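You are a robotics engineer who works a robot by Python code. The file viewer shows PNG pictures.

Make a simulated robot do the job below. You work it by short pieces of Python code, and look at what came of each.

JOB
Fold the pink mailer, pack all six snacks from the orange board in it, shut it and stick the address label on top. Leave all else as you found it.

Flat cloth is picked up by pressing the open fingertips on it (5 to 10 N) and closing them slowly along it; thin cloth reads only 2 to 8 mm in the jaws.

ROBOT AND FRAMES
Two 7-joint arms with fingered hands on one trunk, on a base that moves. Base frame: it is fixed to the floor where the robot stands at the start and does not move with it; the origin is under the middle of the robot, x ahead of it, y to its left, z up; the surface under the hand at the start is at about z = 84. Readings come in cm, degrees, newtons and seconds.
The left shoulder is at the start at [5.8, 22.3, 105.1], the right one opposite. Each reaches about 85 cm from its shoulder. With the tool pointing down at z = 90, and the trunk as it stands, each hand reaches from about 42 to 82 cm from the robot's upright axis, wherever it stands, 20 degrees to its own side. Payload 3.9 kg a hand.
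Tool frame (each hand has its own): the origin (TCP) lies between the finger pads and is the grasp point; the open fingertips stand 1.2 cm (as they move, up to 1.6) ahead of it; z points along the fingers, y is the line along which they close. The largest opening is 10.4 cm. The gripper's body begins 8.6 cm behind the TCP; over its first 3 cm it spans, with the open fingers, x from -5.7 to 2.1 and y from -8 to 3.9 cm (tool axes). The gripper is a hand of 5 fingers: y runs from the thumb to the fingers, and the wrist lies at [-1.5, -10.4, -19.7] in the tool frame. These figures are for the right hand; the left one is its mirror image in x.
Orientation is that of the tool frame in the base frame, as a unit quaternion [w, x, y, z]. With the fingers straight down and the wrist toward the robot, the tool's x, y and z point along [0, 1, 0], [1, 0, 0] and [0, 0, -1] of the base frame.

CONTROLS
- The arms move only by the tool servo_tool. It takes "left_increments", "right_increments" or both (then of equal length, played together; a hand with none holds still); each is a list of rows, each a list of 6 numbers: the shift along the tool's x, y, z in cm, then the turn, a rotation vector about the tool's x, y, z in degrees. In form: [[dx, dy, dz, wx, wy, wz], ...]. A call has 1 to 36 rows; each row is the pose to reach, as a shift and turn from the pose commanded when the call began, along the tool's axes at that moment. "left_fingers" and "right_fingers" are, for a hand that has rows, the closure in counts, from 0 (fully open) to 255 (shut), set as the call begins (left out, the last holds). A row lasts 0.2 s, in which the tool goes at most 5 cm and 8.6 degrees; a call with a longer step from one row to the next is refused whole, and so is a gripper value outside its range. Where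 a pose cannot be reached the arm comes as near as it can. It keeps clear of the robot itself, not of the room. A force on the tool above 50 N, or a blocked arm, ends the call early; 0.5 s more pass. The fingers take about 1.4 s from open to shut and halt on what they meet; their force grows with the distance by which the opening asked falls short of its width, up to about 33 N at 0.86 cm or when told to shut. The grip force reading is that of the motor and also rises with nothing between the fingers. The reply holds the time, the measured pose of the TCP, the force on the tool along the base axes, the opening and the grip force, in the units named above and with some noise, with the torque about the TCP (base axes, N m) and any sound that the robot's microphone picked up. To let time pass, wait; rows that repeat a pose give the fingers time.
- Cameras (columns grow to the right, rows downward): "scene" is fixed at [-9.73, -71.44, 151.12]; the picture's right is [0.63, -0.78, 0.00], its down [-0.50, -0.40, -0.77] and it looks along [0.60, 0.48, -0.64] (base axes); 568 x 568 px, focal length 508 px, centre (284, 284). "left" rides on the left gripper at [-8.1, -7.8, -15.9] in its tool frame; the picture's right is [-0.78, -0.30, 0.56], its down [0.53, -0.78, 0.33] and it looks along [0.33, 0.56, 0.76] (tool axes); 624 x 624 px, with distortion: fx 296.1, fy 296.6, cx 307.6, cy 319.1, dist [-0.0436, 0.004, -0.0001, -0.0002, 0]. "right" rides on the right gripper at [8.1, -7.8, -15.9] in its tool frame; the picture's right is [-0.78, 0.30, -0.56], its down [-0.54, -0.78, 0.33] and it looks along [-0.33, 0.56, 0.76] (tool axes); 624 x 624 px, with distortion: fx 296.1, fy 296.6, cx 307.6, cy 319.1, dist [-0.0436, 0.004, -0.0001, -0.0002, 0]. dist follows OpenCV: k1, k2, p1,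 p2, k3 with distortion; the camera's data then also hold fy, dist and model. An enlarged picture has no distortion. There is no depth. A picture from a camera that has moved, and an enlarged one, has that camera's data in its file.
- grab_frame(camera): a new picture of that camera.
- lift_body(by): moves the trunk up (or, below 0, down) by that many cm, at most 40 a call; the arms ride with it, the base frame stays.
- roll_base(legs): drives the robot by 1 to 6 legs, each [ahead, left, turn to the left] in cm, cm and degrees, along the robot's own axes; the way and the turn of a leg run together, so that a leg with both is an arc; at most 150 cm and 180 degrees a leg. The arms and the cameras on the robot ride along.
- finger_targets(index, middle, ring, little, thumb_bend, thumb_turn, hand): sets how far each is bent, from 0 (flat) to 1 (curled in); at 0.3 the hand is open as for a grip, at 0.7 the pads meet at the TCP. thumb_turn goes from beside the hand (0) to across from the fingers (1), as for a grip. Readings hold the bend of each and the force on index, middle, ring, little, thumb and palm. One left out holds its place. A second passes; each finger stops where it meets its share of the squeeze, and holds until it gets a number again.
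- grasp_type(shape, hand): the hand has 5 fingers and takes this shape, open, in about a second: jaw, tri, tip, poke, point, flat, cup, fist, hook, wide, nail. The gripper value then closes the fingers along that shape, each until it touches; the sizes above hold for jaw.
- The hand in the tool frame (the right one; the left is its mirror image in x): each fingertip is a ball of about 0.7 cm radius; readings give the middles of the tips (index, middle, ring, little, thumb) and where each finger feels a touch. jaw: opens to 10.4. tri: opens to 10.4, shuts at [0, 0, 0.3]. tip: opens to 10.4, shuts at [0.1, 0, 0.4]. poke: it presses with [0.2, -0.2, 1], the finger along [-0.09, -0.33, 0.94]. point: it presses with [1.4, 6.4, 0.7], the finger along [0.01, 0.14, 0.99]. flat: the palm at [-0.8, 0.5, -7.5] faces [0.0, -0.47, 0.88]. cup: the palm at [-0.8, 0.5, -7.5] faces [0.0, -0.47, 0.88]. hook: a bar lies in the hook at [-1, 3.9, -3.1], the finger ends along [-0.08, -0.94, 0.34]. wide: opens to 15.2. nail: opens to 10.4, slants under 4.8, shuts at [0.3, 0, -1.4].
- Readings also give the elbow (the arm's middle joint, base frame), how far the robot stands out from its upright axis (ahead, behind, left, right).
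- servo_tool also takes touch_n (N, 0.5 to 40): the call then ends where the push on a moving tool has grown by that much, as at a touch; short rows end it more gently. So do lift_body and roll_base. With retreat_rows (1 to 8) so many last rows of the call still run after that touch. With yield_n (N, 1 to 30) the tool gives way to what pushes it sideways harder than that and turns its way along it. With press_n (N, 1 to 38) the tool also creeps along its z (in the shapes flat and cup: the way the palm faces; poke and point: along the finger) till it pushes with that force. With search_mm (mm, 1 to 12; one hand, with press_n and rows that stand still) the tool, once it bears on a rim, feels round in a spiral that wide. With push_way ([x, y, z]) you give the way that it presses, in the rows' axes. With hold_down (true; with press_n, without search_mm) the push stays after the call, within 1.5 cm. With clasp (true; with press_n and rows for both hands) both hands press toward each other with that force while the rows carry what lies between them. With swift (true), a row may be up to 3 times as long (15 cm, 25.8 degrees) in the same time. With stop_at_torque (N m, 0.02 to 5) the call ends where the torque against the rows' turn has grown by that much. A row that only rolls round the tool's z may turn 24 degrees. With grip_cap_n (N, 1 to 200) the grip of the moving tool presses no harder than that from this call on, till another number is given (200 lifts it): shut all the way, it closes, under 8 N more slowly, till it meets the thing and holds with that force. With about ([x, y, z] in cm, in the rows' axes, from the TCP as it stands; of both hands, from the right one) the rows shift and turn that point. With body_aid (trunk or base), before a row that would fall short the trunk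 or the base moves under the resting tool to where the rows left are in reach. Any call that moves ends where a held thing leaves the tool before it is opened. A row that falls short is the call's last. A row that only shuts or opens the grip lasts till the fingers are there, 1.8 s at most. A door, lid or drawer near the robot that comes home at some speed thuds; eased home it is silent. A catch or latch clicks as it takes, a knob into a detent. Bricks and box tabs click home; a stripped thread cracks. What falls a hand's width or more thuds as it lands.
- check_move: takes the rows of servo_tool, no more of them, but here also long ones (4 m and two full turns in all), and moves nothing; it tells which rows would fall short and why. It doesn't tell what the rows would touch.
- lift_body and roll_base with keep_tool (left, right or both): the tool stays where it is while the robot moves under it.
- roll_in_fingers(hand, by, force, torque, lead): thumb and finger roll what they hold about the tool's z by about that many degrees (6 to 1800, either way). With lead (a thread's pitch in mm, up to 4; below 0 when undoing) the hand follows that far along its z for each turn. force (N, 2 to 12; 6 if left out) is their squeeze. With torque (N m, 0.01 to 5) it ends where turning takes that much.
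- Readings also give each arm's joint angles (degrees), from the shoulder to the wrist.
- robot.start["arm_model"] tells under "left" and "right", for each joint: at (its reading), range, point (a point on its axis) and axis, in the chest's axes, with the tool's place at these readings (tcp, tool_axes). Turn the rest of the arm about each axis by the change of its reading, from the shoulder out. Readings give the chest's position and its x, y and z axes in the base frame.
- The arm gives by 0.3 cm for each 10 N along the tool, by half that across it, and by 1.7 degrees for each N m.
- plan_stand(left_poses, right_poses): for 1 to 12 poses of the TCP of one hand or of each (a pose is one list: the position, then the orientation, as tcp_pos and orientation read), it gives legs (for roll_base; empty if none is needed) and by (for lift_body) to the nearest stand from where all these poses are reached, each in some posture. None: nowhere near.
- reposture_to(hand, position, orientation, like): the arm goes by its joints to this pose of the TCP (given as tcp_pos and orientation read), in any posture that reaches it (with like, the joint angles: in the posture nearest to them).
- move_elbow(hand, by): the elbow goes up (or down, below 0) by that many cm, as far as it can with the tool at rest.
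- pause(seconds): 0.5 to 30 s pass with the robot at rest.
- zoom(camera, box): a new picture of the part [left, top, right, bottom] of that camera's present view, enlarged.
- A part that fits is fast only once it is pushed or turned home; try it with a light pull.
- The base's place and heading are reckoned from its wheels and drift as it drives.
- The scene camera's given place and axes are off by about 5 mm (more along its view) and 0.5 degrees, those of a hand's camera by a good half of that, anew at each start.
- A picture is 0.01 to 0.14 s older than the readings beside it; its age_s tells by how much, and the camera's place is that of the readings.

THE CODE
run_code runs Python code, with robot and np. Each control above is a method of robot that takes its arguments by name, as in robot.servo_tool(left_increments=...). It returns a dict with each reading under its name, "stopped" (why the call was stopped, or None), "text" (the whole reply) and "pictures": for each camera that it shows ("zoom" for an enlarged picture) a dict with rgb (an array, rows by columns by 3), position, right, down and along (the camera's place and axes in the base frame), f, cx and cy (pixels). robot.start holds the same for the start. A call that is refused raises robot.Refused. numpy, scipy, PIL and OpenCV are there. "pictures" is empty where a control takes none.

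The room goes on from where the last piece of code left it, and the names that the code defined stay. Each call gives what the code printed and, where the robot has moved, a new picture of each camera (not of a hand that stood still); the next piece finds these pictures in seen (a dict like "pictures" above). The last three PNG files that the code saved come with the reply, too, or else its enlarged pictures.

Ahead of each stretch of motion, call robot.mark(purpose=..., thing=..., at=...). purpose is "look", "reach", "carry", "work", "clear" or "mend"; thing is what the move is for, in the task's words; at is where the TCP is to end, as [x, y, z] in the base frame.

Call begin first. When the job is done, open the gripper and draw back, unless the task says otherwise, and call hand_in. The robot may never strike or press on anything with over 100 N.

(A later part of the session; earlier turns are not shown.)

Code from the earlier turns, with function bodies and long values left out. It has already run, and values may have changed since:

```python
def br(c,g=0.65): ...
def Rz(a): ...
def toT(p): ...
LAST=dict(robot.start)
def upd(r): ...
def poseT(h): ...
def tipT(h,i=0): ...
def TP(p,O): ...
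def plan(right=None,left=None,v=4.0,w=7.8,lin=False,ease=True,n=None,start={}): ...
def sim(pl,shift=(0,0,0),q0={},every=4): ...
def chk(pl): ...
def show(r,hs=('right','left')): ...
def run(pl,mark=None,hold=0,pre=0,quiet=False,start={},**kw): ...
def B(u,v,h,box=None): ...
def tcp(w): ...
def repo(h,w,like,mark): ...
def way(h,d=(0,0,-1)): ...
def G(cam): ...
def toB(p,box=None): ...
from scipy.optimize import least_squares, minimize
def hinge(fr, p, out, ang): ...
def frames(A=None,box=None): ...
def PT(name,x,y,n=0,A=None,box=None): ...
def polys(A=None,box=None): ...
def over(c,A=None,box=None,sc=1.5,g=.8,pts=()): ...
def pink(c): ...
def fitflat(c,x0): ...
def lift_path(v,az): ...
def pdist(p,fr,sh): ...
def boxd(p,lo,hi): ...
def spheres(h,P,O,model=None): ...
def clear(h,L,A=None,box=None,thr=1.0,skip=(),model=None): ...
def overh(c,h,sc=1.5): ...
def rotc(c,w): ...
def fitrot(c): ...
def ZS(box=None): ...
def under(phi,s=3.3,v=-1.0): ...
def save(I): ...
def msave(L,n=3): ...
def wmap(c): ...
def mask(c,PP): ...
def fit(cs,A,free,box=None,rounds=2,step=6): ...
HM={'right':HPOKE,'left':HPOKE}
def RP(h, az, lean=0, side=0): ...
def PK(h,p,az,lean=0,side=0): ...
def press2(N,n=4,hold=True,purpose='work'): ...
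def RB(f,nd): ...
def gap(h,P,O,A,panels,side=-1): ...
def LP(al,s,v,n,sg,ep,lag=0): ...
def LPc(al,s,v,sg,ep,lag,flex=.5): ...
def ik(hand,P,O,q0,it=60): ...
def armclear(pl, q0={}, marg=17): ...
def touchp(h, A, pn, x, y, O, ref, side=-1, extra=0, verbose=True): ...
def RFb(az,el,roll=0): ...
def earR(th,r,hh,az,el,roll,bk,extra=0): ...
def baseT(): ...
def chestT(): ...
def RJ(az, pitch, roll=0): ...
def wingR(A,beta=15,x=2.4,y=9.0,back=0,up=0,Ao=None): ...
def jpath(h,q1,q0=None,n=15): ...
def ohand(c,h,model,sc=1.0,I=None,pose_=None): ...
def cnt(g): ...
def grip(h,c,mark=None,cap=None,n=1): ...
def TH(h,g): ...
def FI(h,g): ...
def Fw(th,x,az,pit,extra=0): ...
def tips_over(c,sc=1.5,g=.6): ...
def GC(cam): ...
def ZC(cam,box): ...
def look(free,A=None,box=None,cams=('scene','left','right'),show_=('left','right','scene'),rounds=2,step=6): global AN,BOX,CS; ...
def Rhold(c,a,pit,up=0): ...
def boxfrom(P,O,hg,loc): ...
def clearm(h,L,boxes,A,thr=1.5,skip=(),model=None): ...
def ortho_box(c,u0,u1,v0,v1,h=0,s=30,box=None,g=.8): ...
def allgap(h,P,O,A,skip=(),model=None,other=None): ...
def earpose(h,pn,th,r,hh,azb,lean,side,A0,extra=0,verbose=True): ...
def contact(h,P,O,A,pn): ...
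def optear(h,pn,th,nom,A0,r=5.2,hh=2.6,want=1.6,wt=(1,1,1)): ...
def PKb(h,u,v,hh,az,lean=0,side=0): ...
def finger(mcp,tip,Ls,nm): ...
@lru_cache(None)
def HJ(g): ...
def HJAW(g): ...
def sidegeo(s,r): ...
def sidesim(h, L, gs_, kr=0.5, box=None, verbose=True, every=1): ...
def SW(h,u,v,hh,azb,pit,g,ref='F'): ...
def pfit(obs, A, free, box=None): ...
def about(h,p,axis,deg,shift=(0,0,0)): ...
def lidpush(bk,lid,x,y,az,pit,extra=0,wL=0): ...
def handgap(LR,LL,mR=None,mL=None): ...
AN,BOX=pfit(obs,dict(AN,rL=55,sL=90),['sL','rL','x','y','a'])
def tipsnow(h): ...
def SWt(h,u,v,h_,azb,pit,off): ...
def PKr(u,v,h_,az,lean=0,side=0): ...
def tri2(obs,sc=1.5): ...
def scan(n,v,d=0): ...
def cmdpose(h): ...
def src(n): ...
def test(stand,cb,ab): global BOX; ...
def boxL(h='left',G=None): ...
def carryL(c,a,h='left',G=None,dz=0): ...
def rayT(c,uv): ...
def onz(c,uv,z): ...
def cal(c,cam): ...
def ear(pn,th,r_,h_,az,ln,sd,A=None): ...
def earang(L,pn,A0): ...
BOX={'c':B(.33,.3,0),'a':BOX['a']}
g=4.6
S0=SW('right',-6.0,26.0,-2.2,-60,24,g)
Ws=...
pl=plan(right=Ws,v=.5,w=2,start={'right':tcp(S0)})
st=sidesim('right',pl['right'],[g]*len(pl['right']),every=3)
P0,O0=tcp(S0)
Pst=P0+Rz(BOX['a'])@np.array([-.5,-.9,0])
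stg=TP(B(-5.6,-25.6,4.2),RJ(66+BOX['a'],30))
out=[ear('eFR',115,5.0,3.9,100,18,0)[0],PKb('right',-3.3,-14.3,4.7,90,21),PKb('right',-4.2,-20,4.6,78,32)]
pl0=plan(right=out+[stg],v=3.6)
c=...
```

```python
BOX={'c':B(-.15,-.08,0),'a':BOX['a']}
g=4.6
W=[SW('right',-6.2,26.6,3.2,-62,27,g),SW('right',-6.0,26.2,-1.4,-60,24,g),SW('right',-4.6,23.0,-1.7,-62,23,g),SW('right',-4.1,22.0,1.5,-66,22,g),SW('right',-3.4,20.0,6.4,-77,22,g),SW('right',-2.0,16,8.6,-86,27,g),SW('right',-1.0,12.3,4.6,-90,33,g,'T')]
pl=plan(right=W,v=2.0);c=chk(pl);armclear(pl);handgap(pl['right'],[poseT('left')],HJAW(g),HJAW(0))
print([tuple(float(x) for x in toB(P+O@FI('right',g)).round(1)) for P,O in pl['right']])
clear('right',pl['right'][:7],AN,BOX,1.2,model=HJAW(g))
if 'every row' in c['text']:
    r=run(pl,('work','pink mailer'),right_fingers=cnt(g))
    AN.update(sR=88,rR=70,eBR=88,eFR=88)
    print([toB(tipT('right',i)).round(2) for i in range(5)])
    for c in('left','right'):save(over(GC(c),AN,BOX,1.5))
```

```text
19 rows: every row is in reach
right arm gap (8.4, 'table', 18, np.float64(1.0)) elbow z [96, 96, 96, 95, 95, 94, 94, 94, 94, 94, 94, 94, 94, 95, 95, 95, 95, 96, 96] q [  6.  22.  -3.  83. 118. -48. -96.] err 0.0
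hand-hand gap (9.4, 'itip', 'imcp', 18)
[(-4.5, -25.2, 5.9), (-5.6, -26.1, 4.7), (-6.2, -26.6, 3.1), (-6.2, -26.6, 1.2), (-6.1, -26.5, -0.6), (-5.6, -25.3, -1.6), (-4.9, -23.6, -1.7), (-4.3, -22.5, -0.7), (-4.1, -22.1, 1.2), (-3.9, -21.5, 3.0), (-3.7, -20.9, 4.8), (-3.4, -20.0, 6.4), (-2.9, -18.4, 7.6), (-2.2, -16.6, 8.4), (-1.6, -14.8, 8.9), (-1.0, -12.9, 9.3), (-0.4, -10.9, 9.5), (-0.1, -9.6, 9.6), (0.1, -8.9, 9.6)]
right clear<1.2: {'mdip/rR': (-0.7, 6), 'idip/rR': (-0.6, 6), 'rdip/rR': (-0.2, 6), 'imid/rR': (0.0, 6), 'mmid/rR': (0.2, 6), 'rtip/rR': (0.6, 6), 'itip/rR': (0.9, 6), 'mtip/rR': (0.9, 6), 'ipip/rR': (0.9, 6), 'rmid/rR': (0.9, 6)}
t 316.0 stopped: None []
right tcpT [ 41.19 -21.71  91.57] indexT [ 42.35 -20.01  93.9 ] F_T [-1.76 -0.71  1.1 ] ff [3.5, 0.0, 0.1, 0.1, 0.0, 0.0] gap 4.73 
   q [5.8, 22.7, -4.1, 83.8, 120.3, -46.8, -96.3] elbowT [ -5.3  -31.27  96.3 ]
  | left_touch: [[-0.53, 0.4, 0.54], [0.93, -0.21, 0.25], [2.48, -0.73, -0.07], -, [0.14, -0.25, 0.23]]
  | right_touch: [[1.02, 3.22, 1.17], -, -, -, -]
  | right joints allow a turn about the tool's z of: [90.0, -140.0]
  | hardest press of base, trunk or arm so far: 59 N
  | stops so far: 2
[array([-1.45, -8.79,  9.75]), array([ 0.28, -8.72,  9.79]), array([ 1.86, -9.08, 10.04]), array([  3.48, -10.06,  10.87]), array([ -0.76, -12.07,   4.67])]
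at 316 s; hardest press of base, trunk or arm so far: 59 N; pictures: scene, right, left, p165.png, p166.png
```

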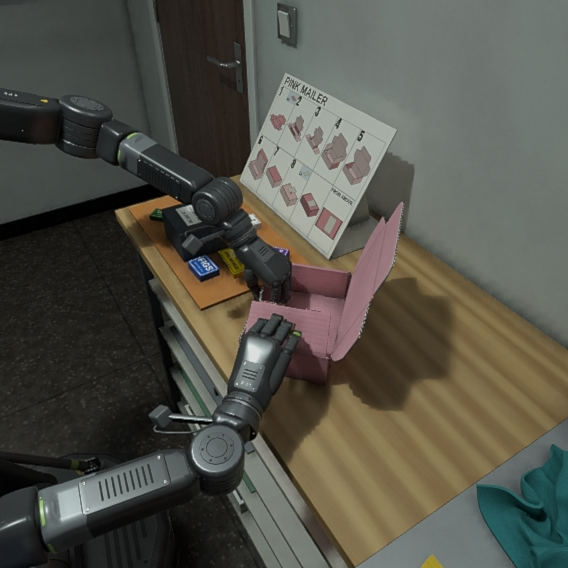

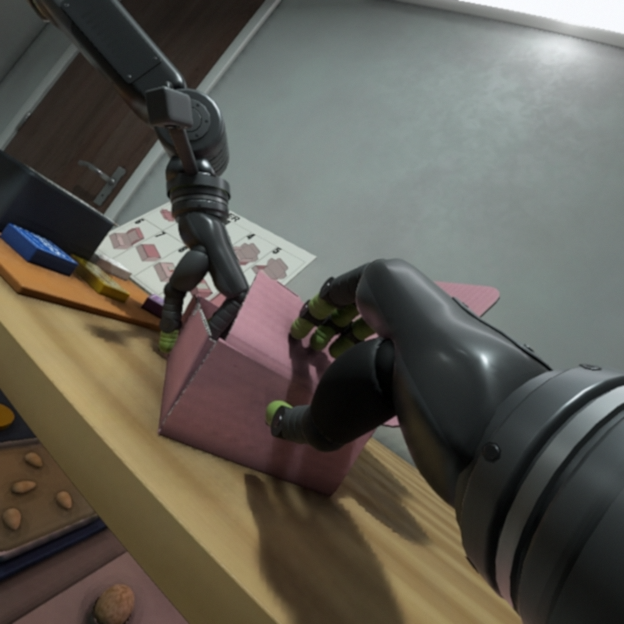

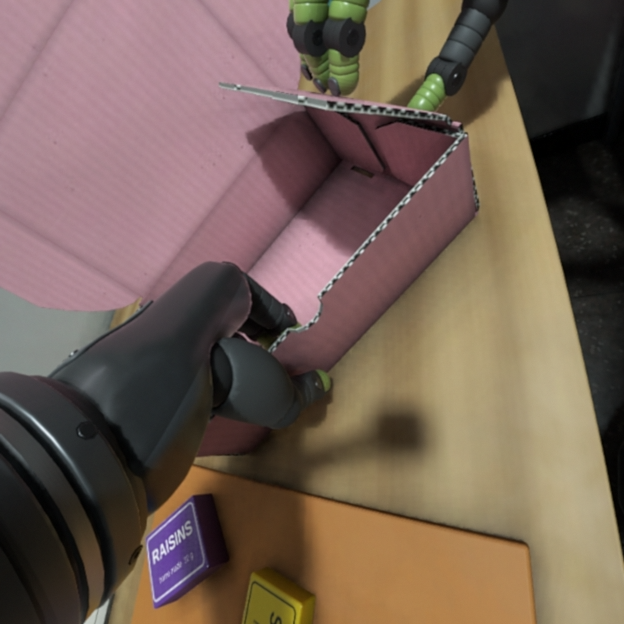

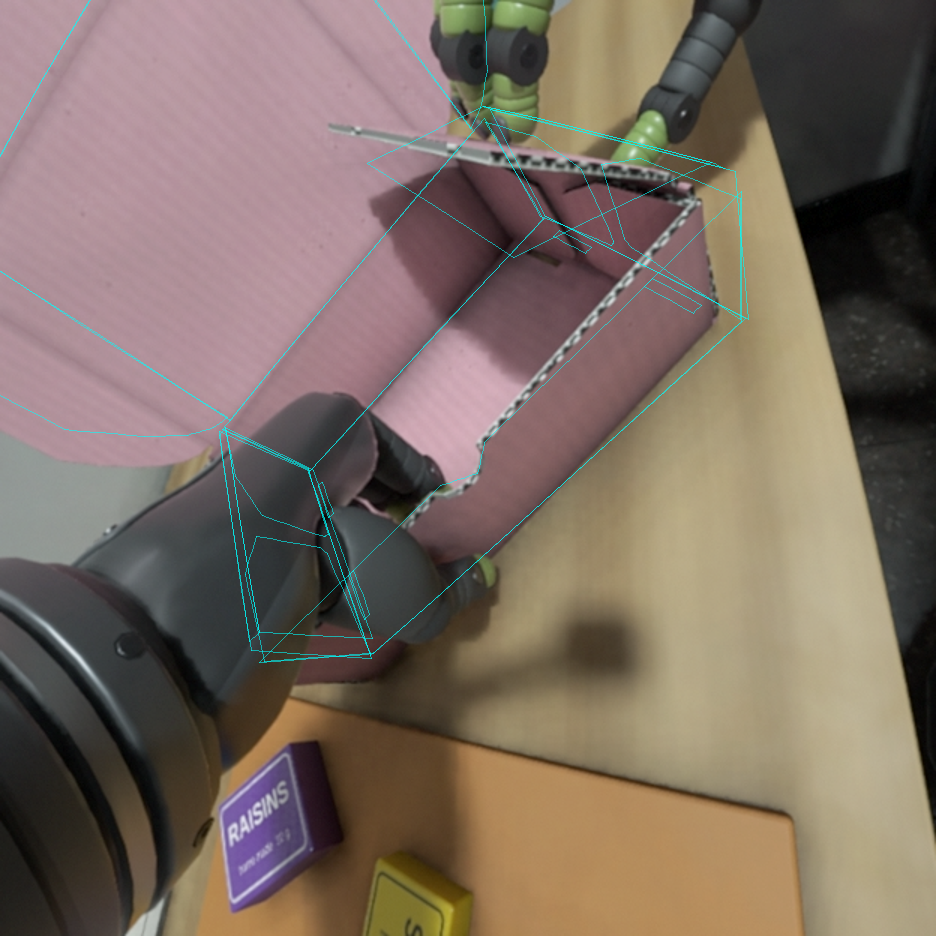

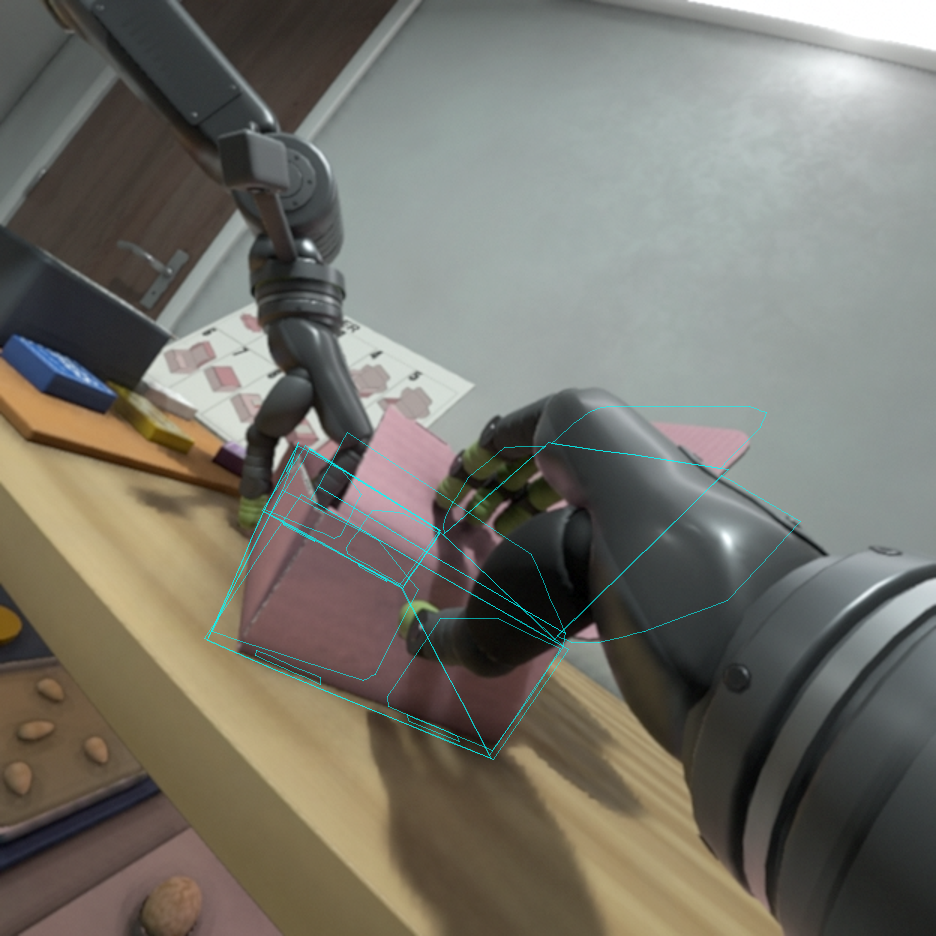

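```python
print(toT(LAST['left_force']),LAST.get('left_still pressing with'),[l for l in r['text'].split('\n') if 'press' in l])
AN.update(sR=90,rR=55,eBR=90,eFR=90)
look(['x','y','a','rR','lid'],show_=('left','right'),rounds=3,step=6)
print([toB(tipT('right',i)).round(2) for i in range(5)])
zr=ZC('right',[140,270,380,510]);save(br(zr,.55))
```

```text
[ 3.82  4.28 12.3 ] 12 ['left_still pressing with: 12', 'hardest press of base, trunk or arm so far: 59 N']
{'rR': np.float64(42.0), 'lid': np.float64(-21.2)} [ 51.19 -15.16  84.15] -47.6
[array([-2.37, -9.8 ,  9.75]), array([-0.64, -9.87,  9.79]), array([  0.9 , -10.35,  10.04]), array([  2.44, -11.46,  10.87]), array([ -1.95, -13.13,   4.67])]
at 316 s; hardest press of base, trunk or arm so far: 59 N; pictures: p167.png, p168.png, p169.png
```

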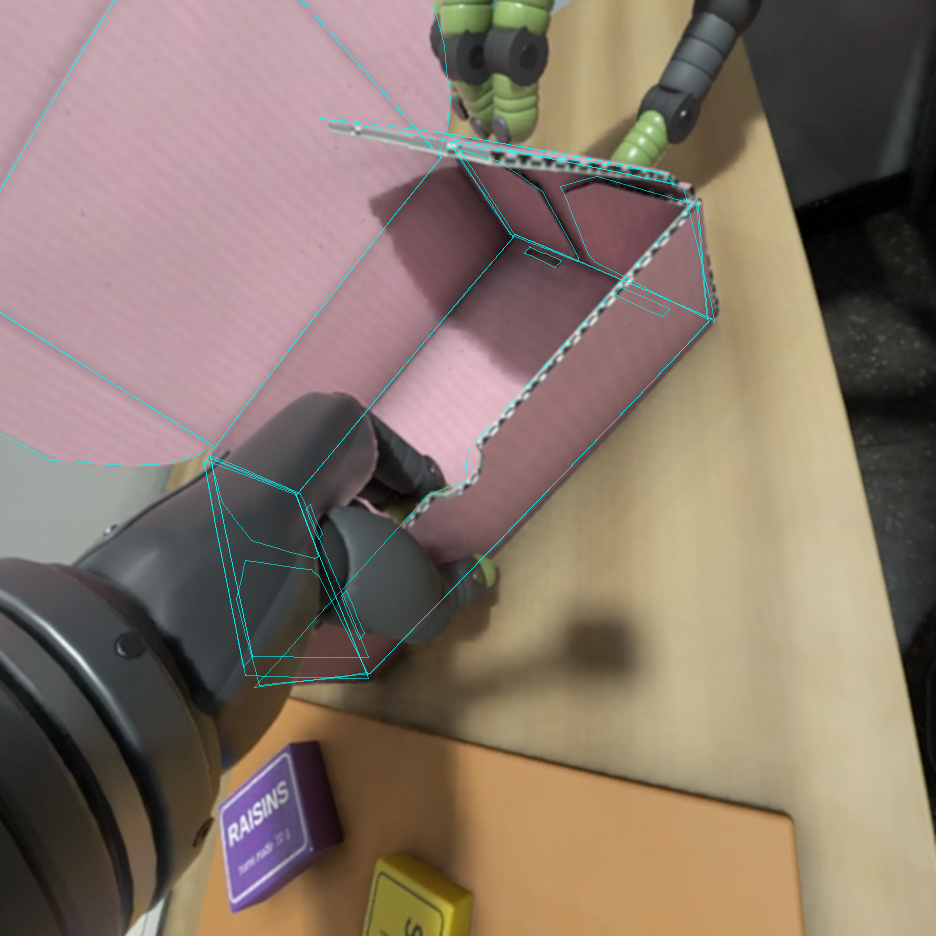

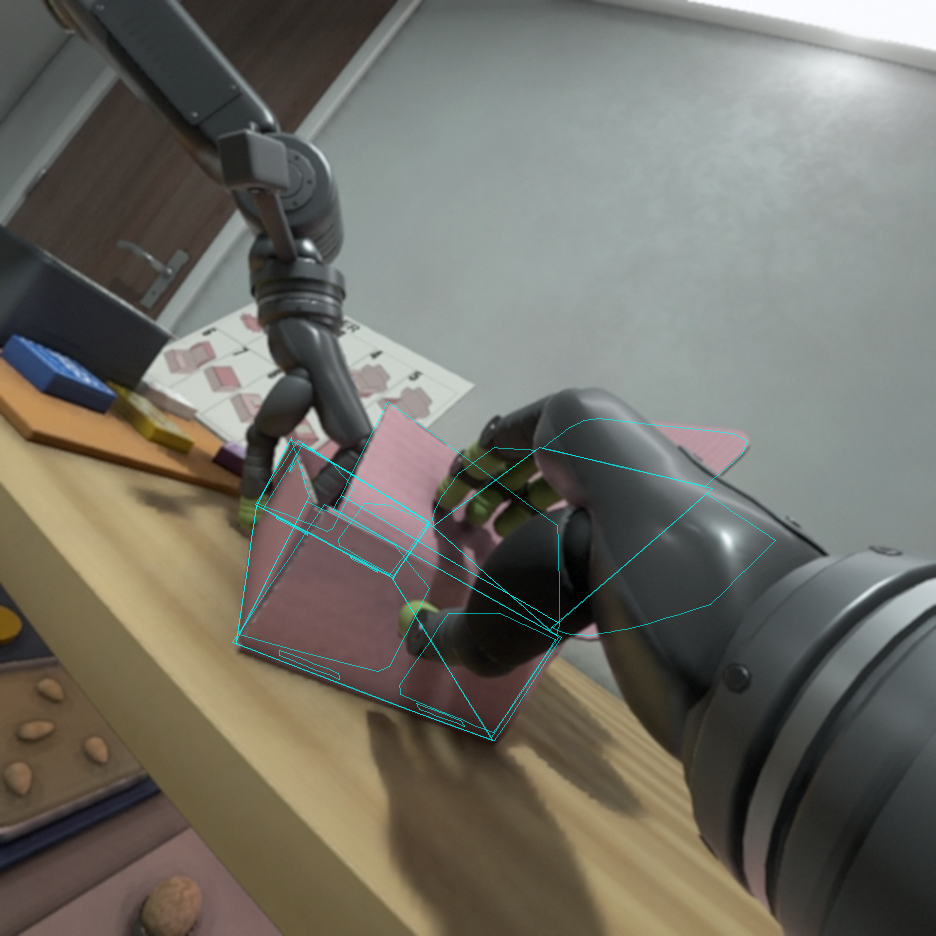

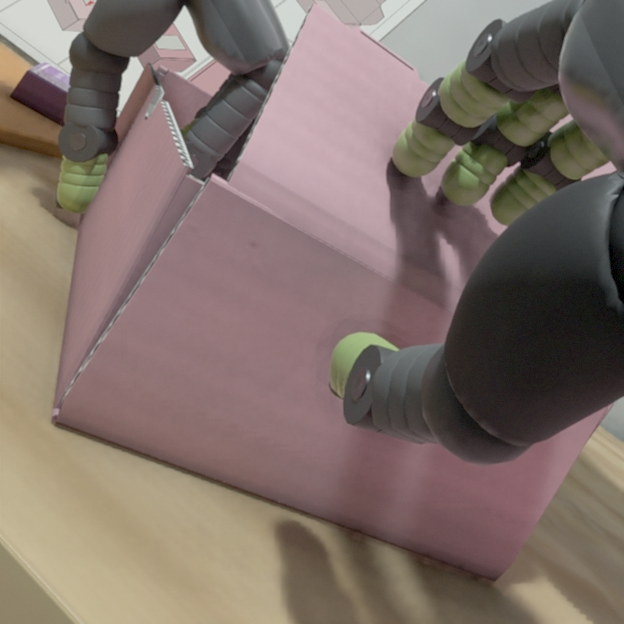

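```python
zl=ZC('left',[290,60,490,260]);save(br(zl,.45));save(over(zl,AN,BOX,1,.45))
print(toB(poseT('right')[0]),np.degrees(np.arctan2(poseT('right')[1][1,2],poseT('right')[1][0,2]))-BOX['a'])
def rollsim(L,gs,st0):
    st=np.array(st0,float);out=[]
    for k,((P,O),g) in enumerate(zip(L,gs)):
        S=[(n,toB(c),r) for n,c,r in spheres('right',P,O,HJAW(g))];S=[(n,np.array([-c[1],c[2]]),r) for n,c,r in S if abs(c[0])<6.9+.5*r]
        C=np.array([x[1] for x in S]);R=np.array([x[2] for x in S])+.12
        def pen(x):
            p=sidegeo(*x);o=[]
            for a,b in((p[0],p[1]),(p[1],p[2]),(p[2],p[3])):
                e=b-a;t=np.clip((C-a)@e/(e@e),0,1);o.append(R-np.linalg.norm(C-a-t[:,None]*e,axis=1))
            return np.array(o)
        f=lambda x:(x[0]**2+.5*x[1]**2)*1e-4+30*np.sum(np.maximum(pen(x),0)**2)+.05*max(0,x[0]-90.5)**2
        for it in range(60):
            res=minimize(f,st,method='L-BFGS-B',bounds=[(st[0]-1.5,st[0]+1.5),(st[1]-3,st[1]+3)]);d=np.abs(res.x-st).max();st=res.x
            if d<.3:break
        pe=pen(st);con=[S[j][0]+'/'+'s_r'[i] for i,j in zip(*np.where(pe>-.03))]
        p=sidegeo(*st);e=(p[3]-p[2])/6.3;al={n:round(float((c-p[2])@e),1) for n,c,r in S if n in('itip','mtip','rtip')}
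        if k%2==0 or k==len(L)-1:print(k,'g%.1f s %.0f r %.0f'%(g,*st),con,al,'pen %.2f'%pe.max())
g=4.0
W=[SW('right',-1.2,12.1,4.6,-90,42,g,'T'),SW('right',-1.0,12.1,4.3,-90,62,g,'T'),SW('right',-1.0,12.1,3.2,-90,90,g,'T')]
pl=plan(right=W,v=.5,w=2.5)
rollsim(pl['right'],np.interp(np.arange(len(pl['right'])),[0,3],[4.6,g]),(90,42))
clear('right',pl['right'],dict(AN,rR=180),BOX,2,skip=('sR','rR','eFR','eBR'),model=HJAW(g));handgap(pl['right'],[poseT('left')],HJAW(g),HJAW(0))
```

```text
[ -1.9  -11.8    7.42] 85.26006267706906
0 g4.6 s 77 r 72 ['ttip/s', 'itip/r', 'mtip/r'] {'itip': 3.8, 'mtip': 3.7, 'rtip': 3.6} pen 0.00
2 g4.2 s 84 r 73 ['ttip/s', 'itip/r', 'mtip/r'] {'itip': 3.1, 'mtip': 3.1, 'rtip': 3.1} pen 0.00
4 g4.0 s 88 r 78 ['ttip/s', 'mtip/r'] {'itip': 2.9, 'mtip': 2.9, 'rtip': 2.8} pen 0.00
6 g4.0 s 89 r 87 ['ttip/s', 'mtip/r'] {'itip': 2.9, 'mtip': 3.0, 'rtip': 2.9} pen 0.00
8 g4.0 s 88 r 94 ['ttip/s', 'mtip/r'] {'itip': 3.1, 'mtip': 3.1, 'rtip': 3.0} pen 0.00
10 g4.0 s 88 r 102 ['ttip/s', 'mtip/r'] {'itip': 3.3, 'mtip': 3.3, 'rtip': 3.2} pen 0.00
12 g4.0 s 88 r 109 ['ttip/s', 'mtip/r'] {'itip': 3.5, 'mtip': 3.5, 'rtip': 3.4} pen 0.00
14 g4.0 s 88 r 116 ['ttip/s', 'mtip/r'] {'itip': 3.7, 'mtip': 3.8, 'rtip': 3.6} pen 0.00
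16 g4.0 s 88 r 122 ['ttip/s', 'mtip/r'] {'itip': 4.0, 'mtip': 4.1, 'rtip': 3.9} pen 0.00
18 g4.0 s 88 r 129 ['ttip/s', 'mtip/r'] {'itip': 4.4, 'mtip': 4.4, 'rtip': 4.2} pen 0.00
20 g4.0 s 88 r 135 ['ttip/s', 'itip/r', 'mtip/r'] {'itip': 4.8, 'mtip': 4.8, 'rtip': 4.6} pen 0.00
22 g4.0 s 87 r 140 ['ttip/s', 'itip/r', 'mtip/r'] {'itip': 5.2, 'mtip': 5.2, 'rtip': 5.1} pen 0.00
24 g4.0 s 87 r 143 ['ttip/s', 'itip/r', 'mtip/r'] {'itip': 5.4, 'mtip': 5.5, 'rtip': 5.3} pen 0.00
right clear<2: {}
hand-hand gap (5.4, 'ipip', 'imcp', 23)
at 316 s; hardest press of base, trunk or arm so far: 59 N; pictures: p170.png, p171.png
```

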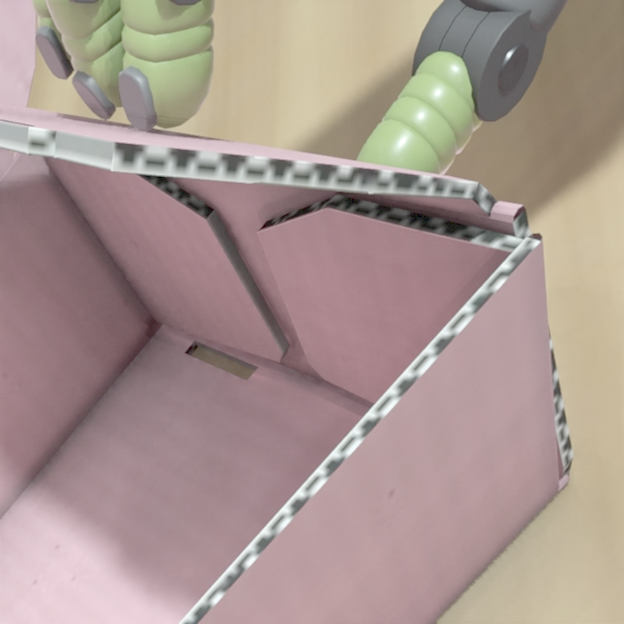

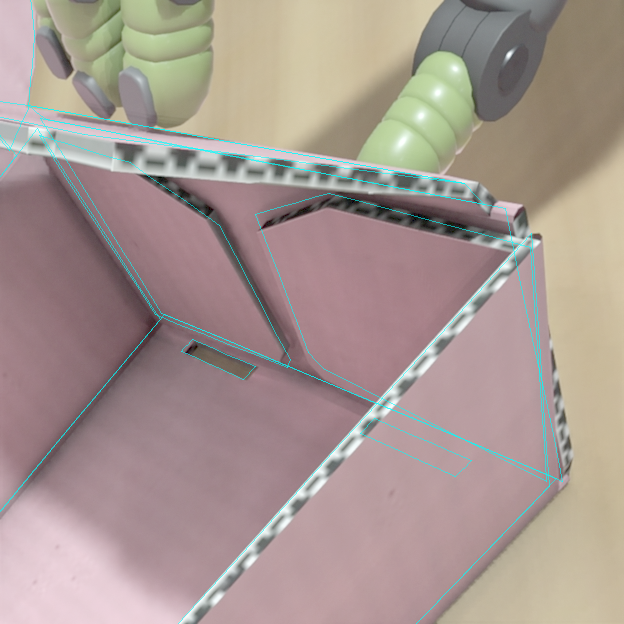

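```python
g=3.7
W=[SW('right',-1.3,12.15,4.6,-89,41,g,'T'),SW('right',-1.0,12.0,4.4,-90,62,g,'T'),SW('right',-1.0,12.0,3.3,-90,90,g,'T')]
pf=plan(right=W,v=.5,w=2.5);rollsim(pf['right'][::1],np.interp(np.arange(len(pf['right'])),[0,3],[4.6,g]),(90,42))
pl=plan(right=W,v=1.2,w=6.5);c=chk(pl);armclear(pl)
if 'every row' in c['text']:
    r=run(pl,('work','pink mailer'),right_fingers=cnt(g),touch_n=16,grip_cap_n=25)
    AN.update(rR=146)
    print([toB(tipT('right',i)).round(2) for i in range(5)],toT(r['left_force']))
    for c in('left','right'):save(over(GC(c),AN,BOX,1.5))
```

```text
0 g4.6 s 76 r 72 ['ttip/s', 'itip/r', 'mtip/r'] {'itip': 3.7, 'mtip': 3.7, 'rtip': 3.6} pen 0.00
2 g4.0 s 84 r 76 ['ttip/s', 'itip/r', 'mtip/r'] {'itip': 2.9, 'mtip': 2.9, 'rtip': 2.8} pen 0.00
4 g3.7 s 88 r 83 ['ttip/s', 'mtip/r'] {'itip': 2.6, 'mtip': 2.6, 'rtip': 2.5} pen 0.00
6 g3.7 s 89 r 90 ['ttip/s', 'mtip/r'] {'itip': 2.7, 'mtip': 2.7, 'rtip': 2.6} pen 0.00
8 g3.7 s 89 r 96 ['ttip/s', 'mtip/r'] {'itip': 2.8, 'mtip': 2.8, 'rtip': 2.7} pen 0.00
10 g3.7 s 89 r 103 ['ttip/s', 'mtip/r'] {'itip': 3.0, 'mtip': 3.0, 'rtip': 2.9} pen 0.00
12 g3.7 s 89 r 110 ['ttip/s', 'mtip/r'] {'itip': 3.2, 'mtip': 3.2, 'rtip': 3.1} pen 0.00
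14 g3.7 s 89 r 116 ['ttip/s', 'mtip/r'] {'itip': 3.4, 'mtip': 3.4, 'rtip': 3.3} pen 0.00
16 g3.7 s 89 r 123 ['ttip/s', 'itip/r', 'mtip/r'] {'itip': 3.7, 'mtip': 3.7, 'rtip': 3.5} pen 0.00
18 g3.7 s 89 r 130 ['ttip/s', 'itip/r', 'mtip/r'] {'itip': 4.0, 'mtip': 4.0, 'rtip': 3.9} pen 0.00
20 g3.7 s 89 r 135 ['ttip/s', 'itip/r', 'mtip/r'] {'itip': 4.4, 'mtip': 4.4, 'rtip': 4.2} pen 0.00
22 g3.7 s 89 r 141 ['ttip/s', 'itip/r', 'mtip/r'] {'itip': 4.8, 'mtip': 4.9, 'rtip': 4.7} pen 0.00
24 g3.7 s 89 r 144 ['ttip/s', 'itip/r', 'mtip/r'] {'itip': 5.1, 'mtip': 5.1, 'rtip': 4.9} pen 0.01
11 rows: every row is in reach
right arm gap (5.5, 'cabinet', 2, np.float64(0.0)) elbow z [96, 98, 99, 101, 102, 103, 104, 105, 106, 106, 106] q [ 42.  35. -47.  83.  66. -59. -24.] err 0.0
t 318.9 stopped: None []
right tcpT [ 43.7  -20.63  87.79] indexT [ 45.08 -18.55  87.46] F_T [-1.74  0.14  3.8 ] ff [0.1, 0.0, 2.4, 0.0, 2.8, 0.1] gap 3.88 
   q [42.6, 34.6, -47.2, 83.0, 65.2, -60.5, -23.3] elbowT [  8.36 -38.42 106.55]
  | left_touch: [[-0.59, 0.4, 0.66], [0.89, -0.17, 0.29], [2.58, -0.85, -0.07], -, [0.1, -0.29, 0.15]]
  | right_touch: [-, -, [-2.97, 1.85, 0.7], -, [0.03, -2.22, 0.28]]
  | right joints allow a turn about the tool's z of: [190.0, -80.0]
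  | hardest press of base, trunk or arm so far: 59 N
  | stops so far: 2
[array([-1.61, -6.8 ,  3.31]), array([ 0.12, -6.72,  3.3 ]), array([ 1.7 , -7.09,  3.59]), array([ 3.36, -7.09,  4.8 ]), array([ -1.08, -11.94,   3.32])] [ 3.49  2.47 13.3 ]
at 319 s; hardest press of base, trunk or arm so far: 59 N; pictures: scene, right, p172.png, p173.png
```

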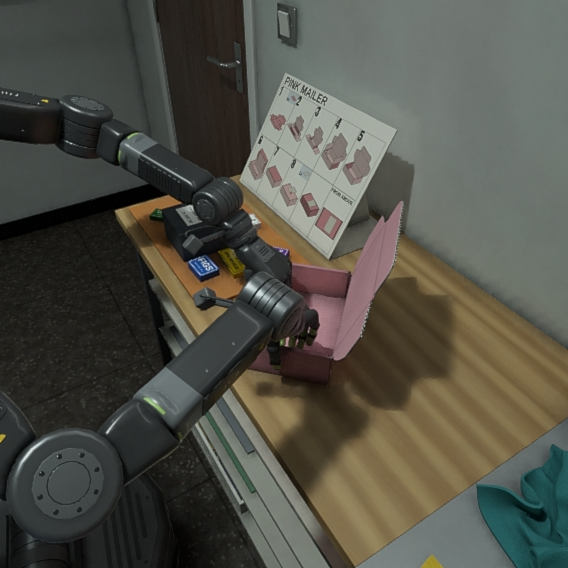

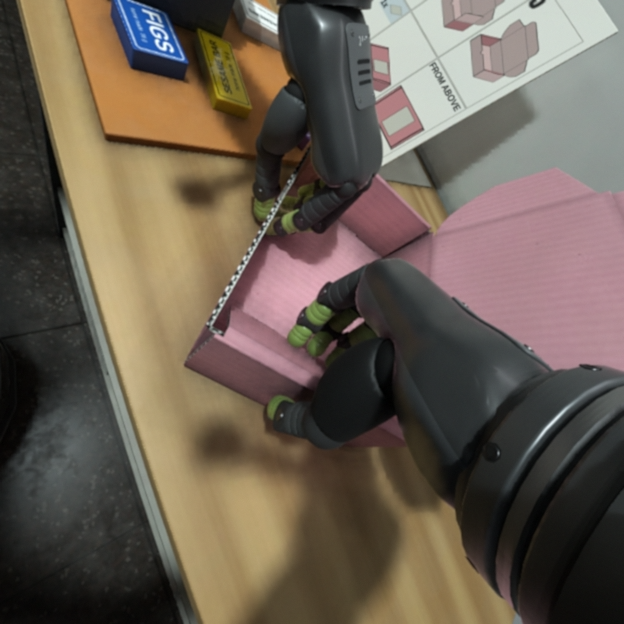

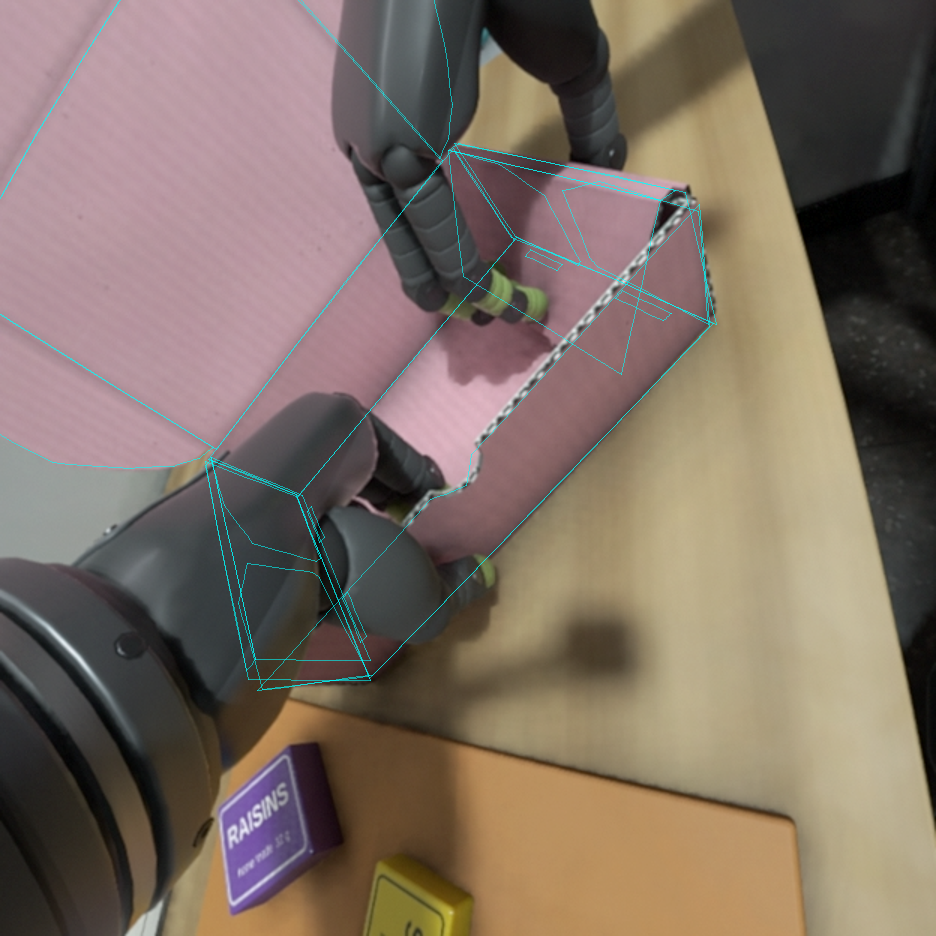

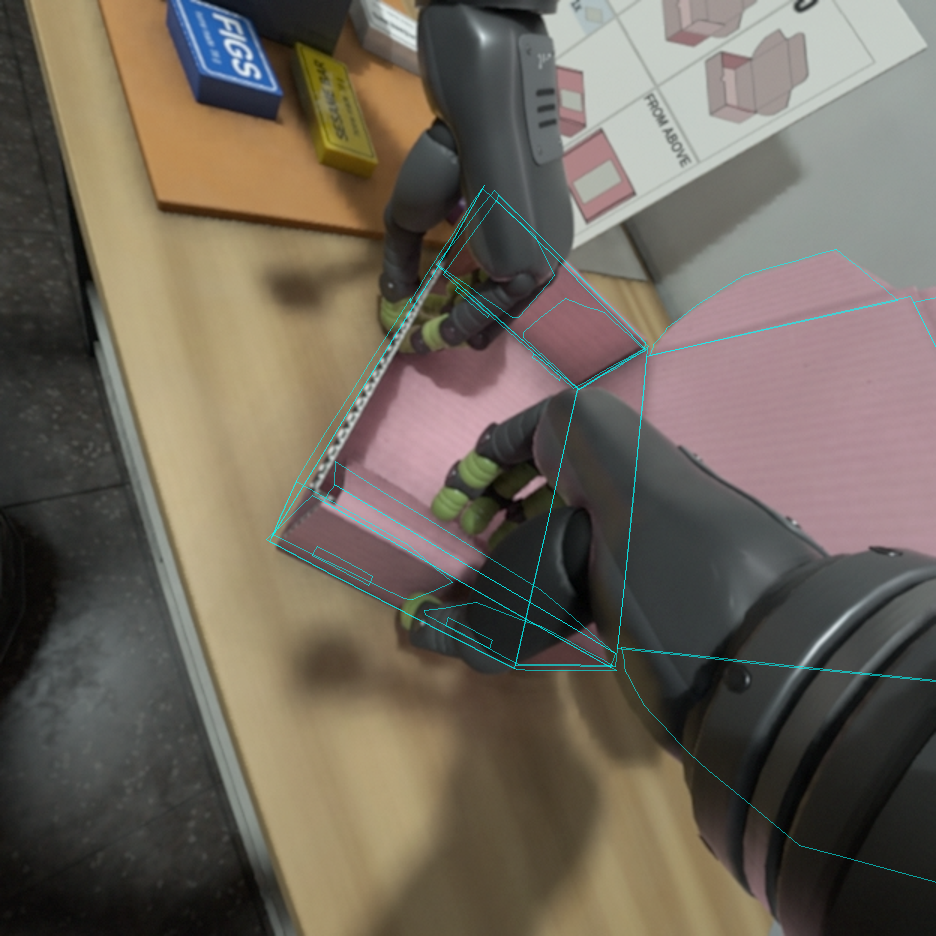

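```python
P,O=poseT('right');Rb=Rz(BOX['a']);print(toB(P).round(2))
v0=toB(P)[1];dv=-10.4-v0
pl={'right':[(P+Rb@np.array([0,dv*a_,dz]),O) for a_,dz in[(.55,0),(1,-.1),(1,-.5),(1,-1.1),(1,-1.5)]]}
r=run(pl,('work','pink mailer'),right_fingers=255,grip_cap_n=12)
AN.update(rR=180)
print([toB(tipT('right',i)).round(2) for i in range(5)],Rb.T@toT(r['right_force']),Rb.T@toT(r['left_force']),r['right_grip_force'])
zl=ZC('left',[320,90,500,270]);save(br(zl,.45))
zr=ZC('right',[170,290,330,450]);save(br(zr,.55))
```

```text
[-1.01 -9.22  3.64]
t 320.5 stopped: None []
right tcpT [ 42.92 -21.37  87.03] indexT [ 43.59 -19.93  86.7 ] F_T [-0.02 -1.17 16.1 ] ff [8.9, 2.2, 0.6, 0.0, 10.1, 0.1] gap 2.4 
   q [40.7, 36.0, -46.5, 83.7, 66.0, -58.9, -24.7] elbowT [  7.66 -38.84 106.21]
  | left_touch: [[-0.59, 0.29, 0.57], [0.85, -0.21, 0.34], [2.52, -0.72, -0.13], -, [0.13, -0.27, 0.17]]
  | right_touch: [[0.62, 1.01, 0.33], [-1.16, 1.08, 0.37], [-2.74, 1.03, 0.11], -, [0.03, -1.11, 0.25]]
  | right joints allow a turn about the tool's z of: [190.0, -90.0]
  | hardest press of base, trunk or arm so far: 59 N
  | stops so far: 2
[array([-1.6 , -8.83,  2.55]), array([ 0.17, -8.68,  2.57]), array([ 1.71, -8.72,  2.86]), array([ 3.32, -8.74,  4.1 ]), array([ -1.01, -12.  ,   2.67])] [ 0.85 -0.8  16.1 ] [ 1.38  4.2  10.9 ] 11.6
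at 320 s; hardest press of base, trunk or arm so far: 59 N; pictures: scene, right, p174.png, p175.png
```

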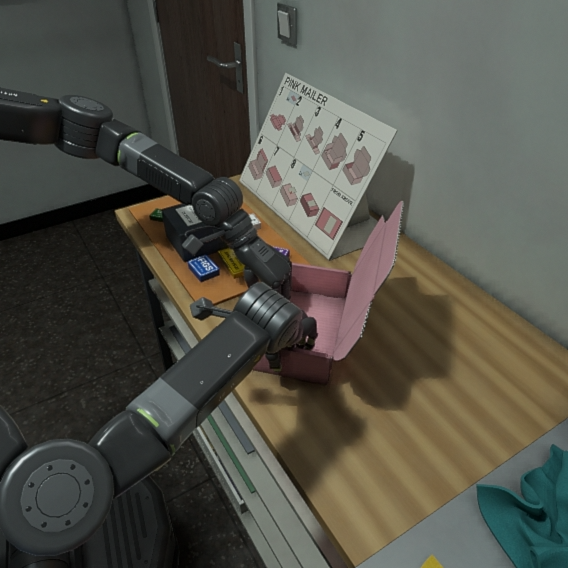

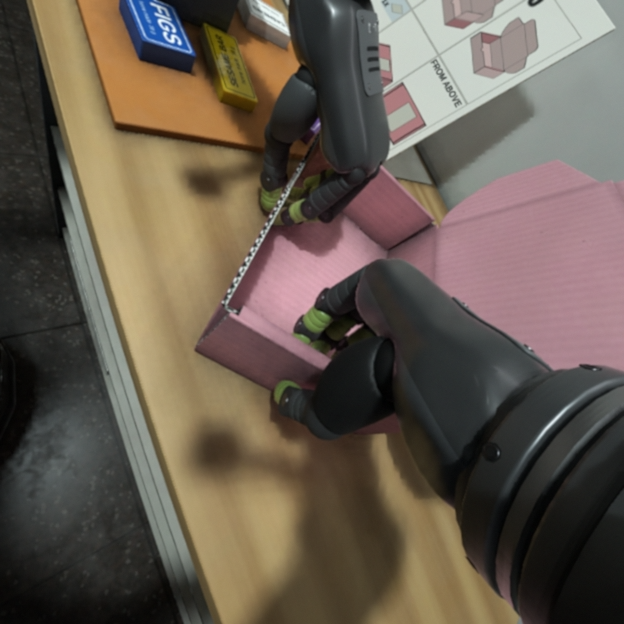

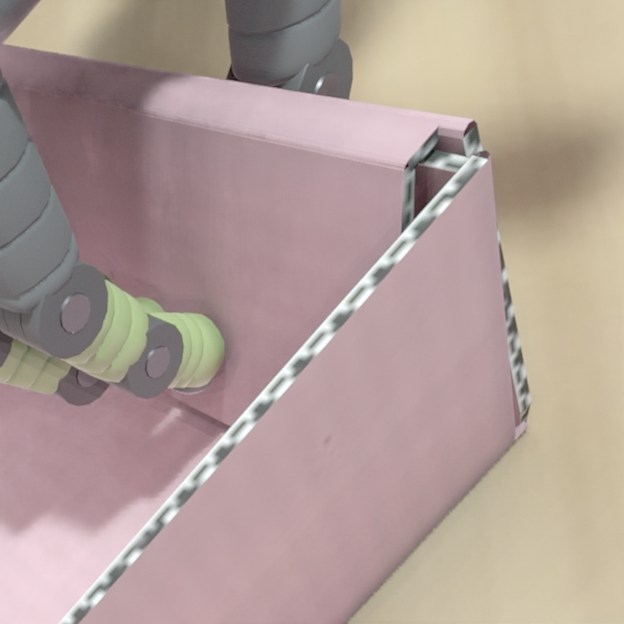

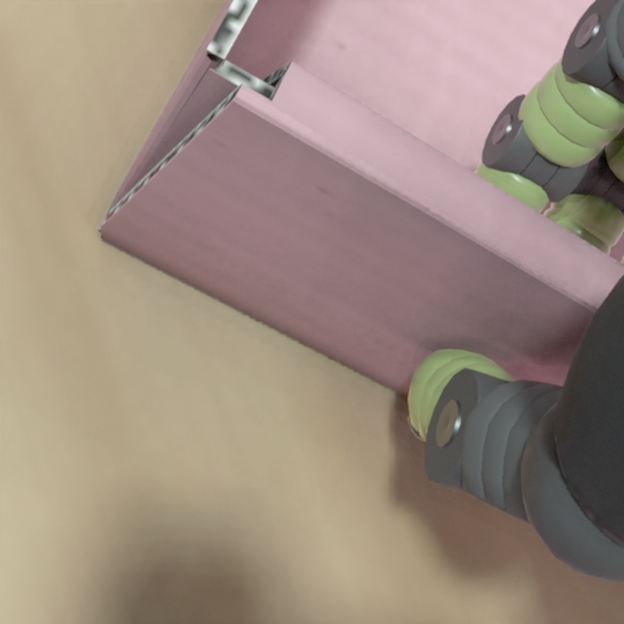

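```python
Sr=cmdpose('right');print(toB(Sr[0]).round(2),toB(poseT('right')[0]).round(2))
pl={'right':[(Sr[0]+Rb@np.array([0,-.1*k,dz]),Sr[1]) for k,dz in[(1,.4),(2,.55),(2,.55)]]}
r=run(pl,('work','pink mailer'),start={'right':Sr},right_fingers=255,grip_cap_n=30)
print([toB(tipT('right',i)).round(2) for i in range(5)],Rb.T@toT(r['right_force']),Rb.T@toT(r['left_force']),r['right_grip_force'])
zl=ZC('left',[320,90,500,270]);save(br(zl,.45))
zr=ZC('right',[170,290,330,450]);save(br(zr,.55))
```

```text
[ -1.15 -10.52   1.96] [ -0.99 -10.3    2.88]
t 321.5 stopped: None []
right tcpT [ 42.61 -21.81  86.95] indexT [ 42.88 -20.79  86.71] F_T [-5.53 -6.35  8.5 ] ff [12.1, 3.4, 0.1, 0.0, 23.4, 0.1] gap 1.51 
   q [40.5, 36.5, -46.5, 84.1, 66.0, -59.4, -24.5] elbowT [  7.03 -39.18 106.29]
  | left_touch: [[-0.76, 0.27, 0.5], [0.92, -0.28, 0.32], [2.46, -0.74, -0.1], -, [0.12, -0.33, 0.21]]
  | right_touch: [[0.55, 0.45, 0.18], [-1.14, 0.5, 0.14], -, -, [0.05, -0.42, -0.03]]
  | right joints allow a turn about the tool's z of: [200.0, -90.0]
  | hardest press of base, trunk or arm so far: 59 N
  | stops so far: 2
[array([-1.44, -9.94,  2.56]), array([ 0.1 , -9.84,  2.6 ]), array([ 1.72, -9.59,  2.88]), array([ 3.4 , -9.4 ,  3.94]), array([ -0.9 , -11.73,   2.88])] [ 0.96 -8.37  8.5 ] [ 0.85  8.02 11.8 ] 30.3
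at 322 s; hardest press of base, trunk or arm so far: 59 N; pictures: scene, right, p176.png, p177.png
```

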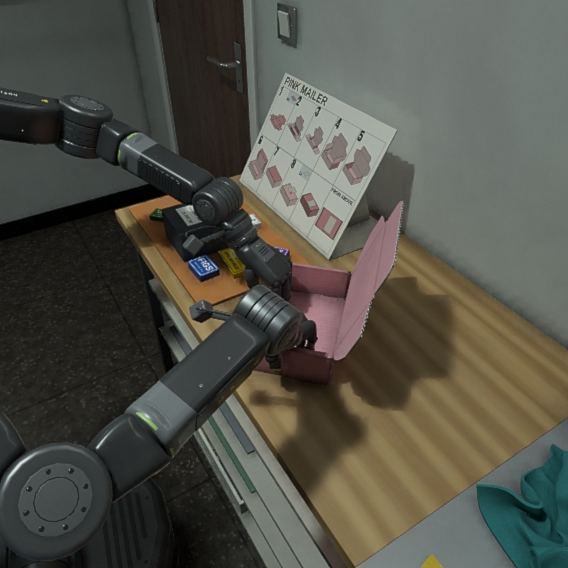

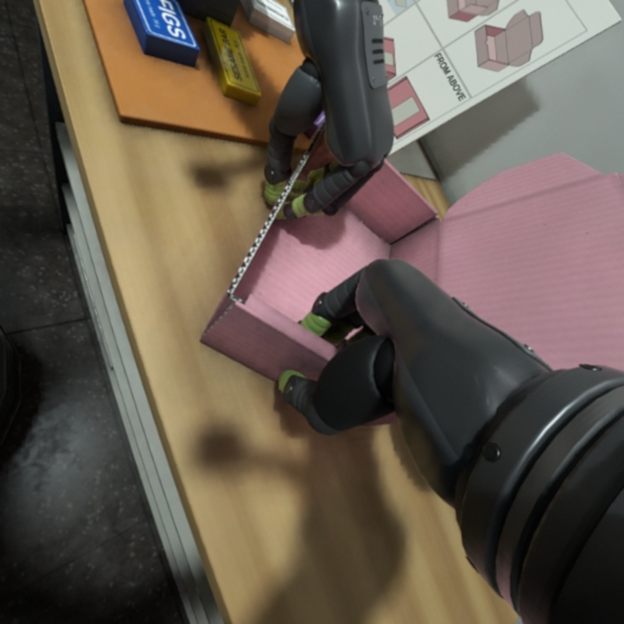

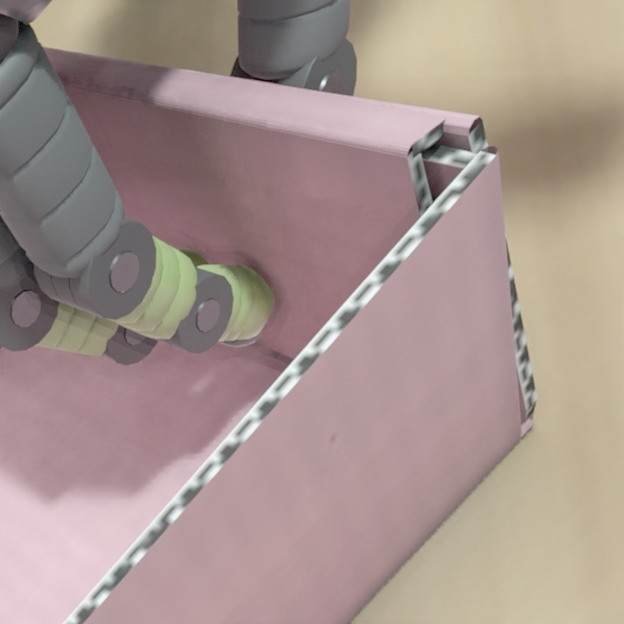

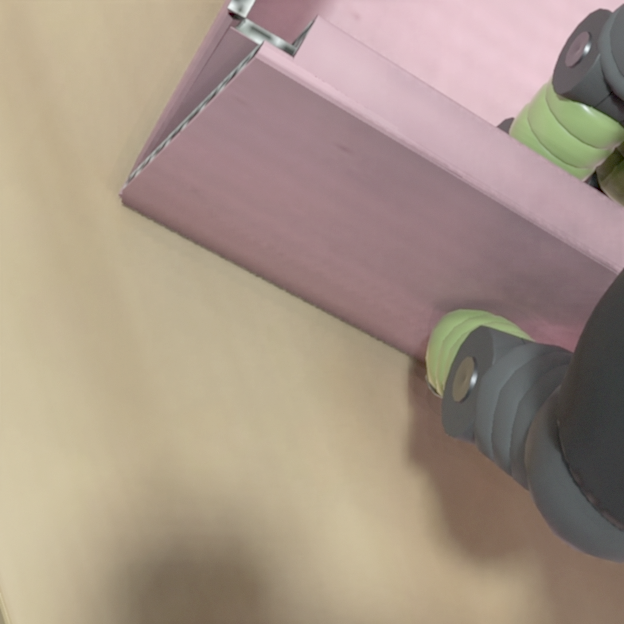

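```python
zl=ZC('left',[405,105,475,175]);save(br(zl,.45))
zr=ZC('right',[205,265,275,335]);save(br(zr,.55))
print(tipsnow('right').round(2),LAST['right_fingertips'])
```

```text
[[ 0.89  0.94  0.44]
 [-0.71  1.13  0.44]
 [-2.4   1.27  0.23]
 [-4.    1.44 -0.88]
 [ 0.25 -0.86  0.26]] [[0.57, 0.88, 0.23], [-0.97, 0.98, 0.19], [-2.59, 1.23, -0.1], [-4.27, 1.41, -1.17], [0.03, -0.91, -0.07]]
at 322 s; hardest press of base, trunk or arm so far: 59 N; pictures: scene, p178.png, p179.png
```

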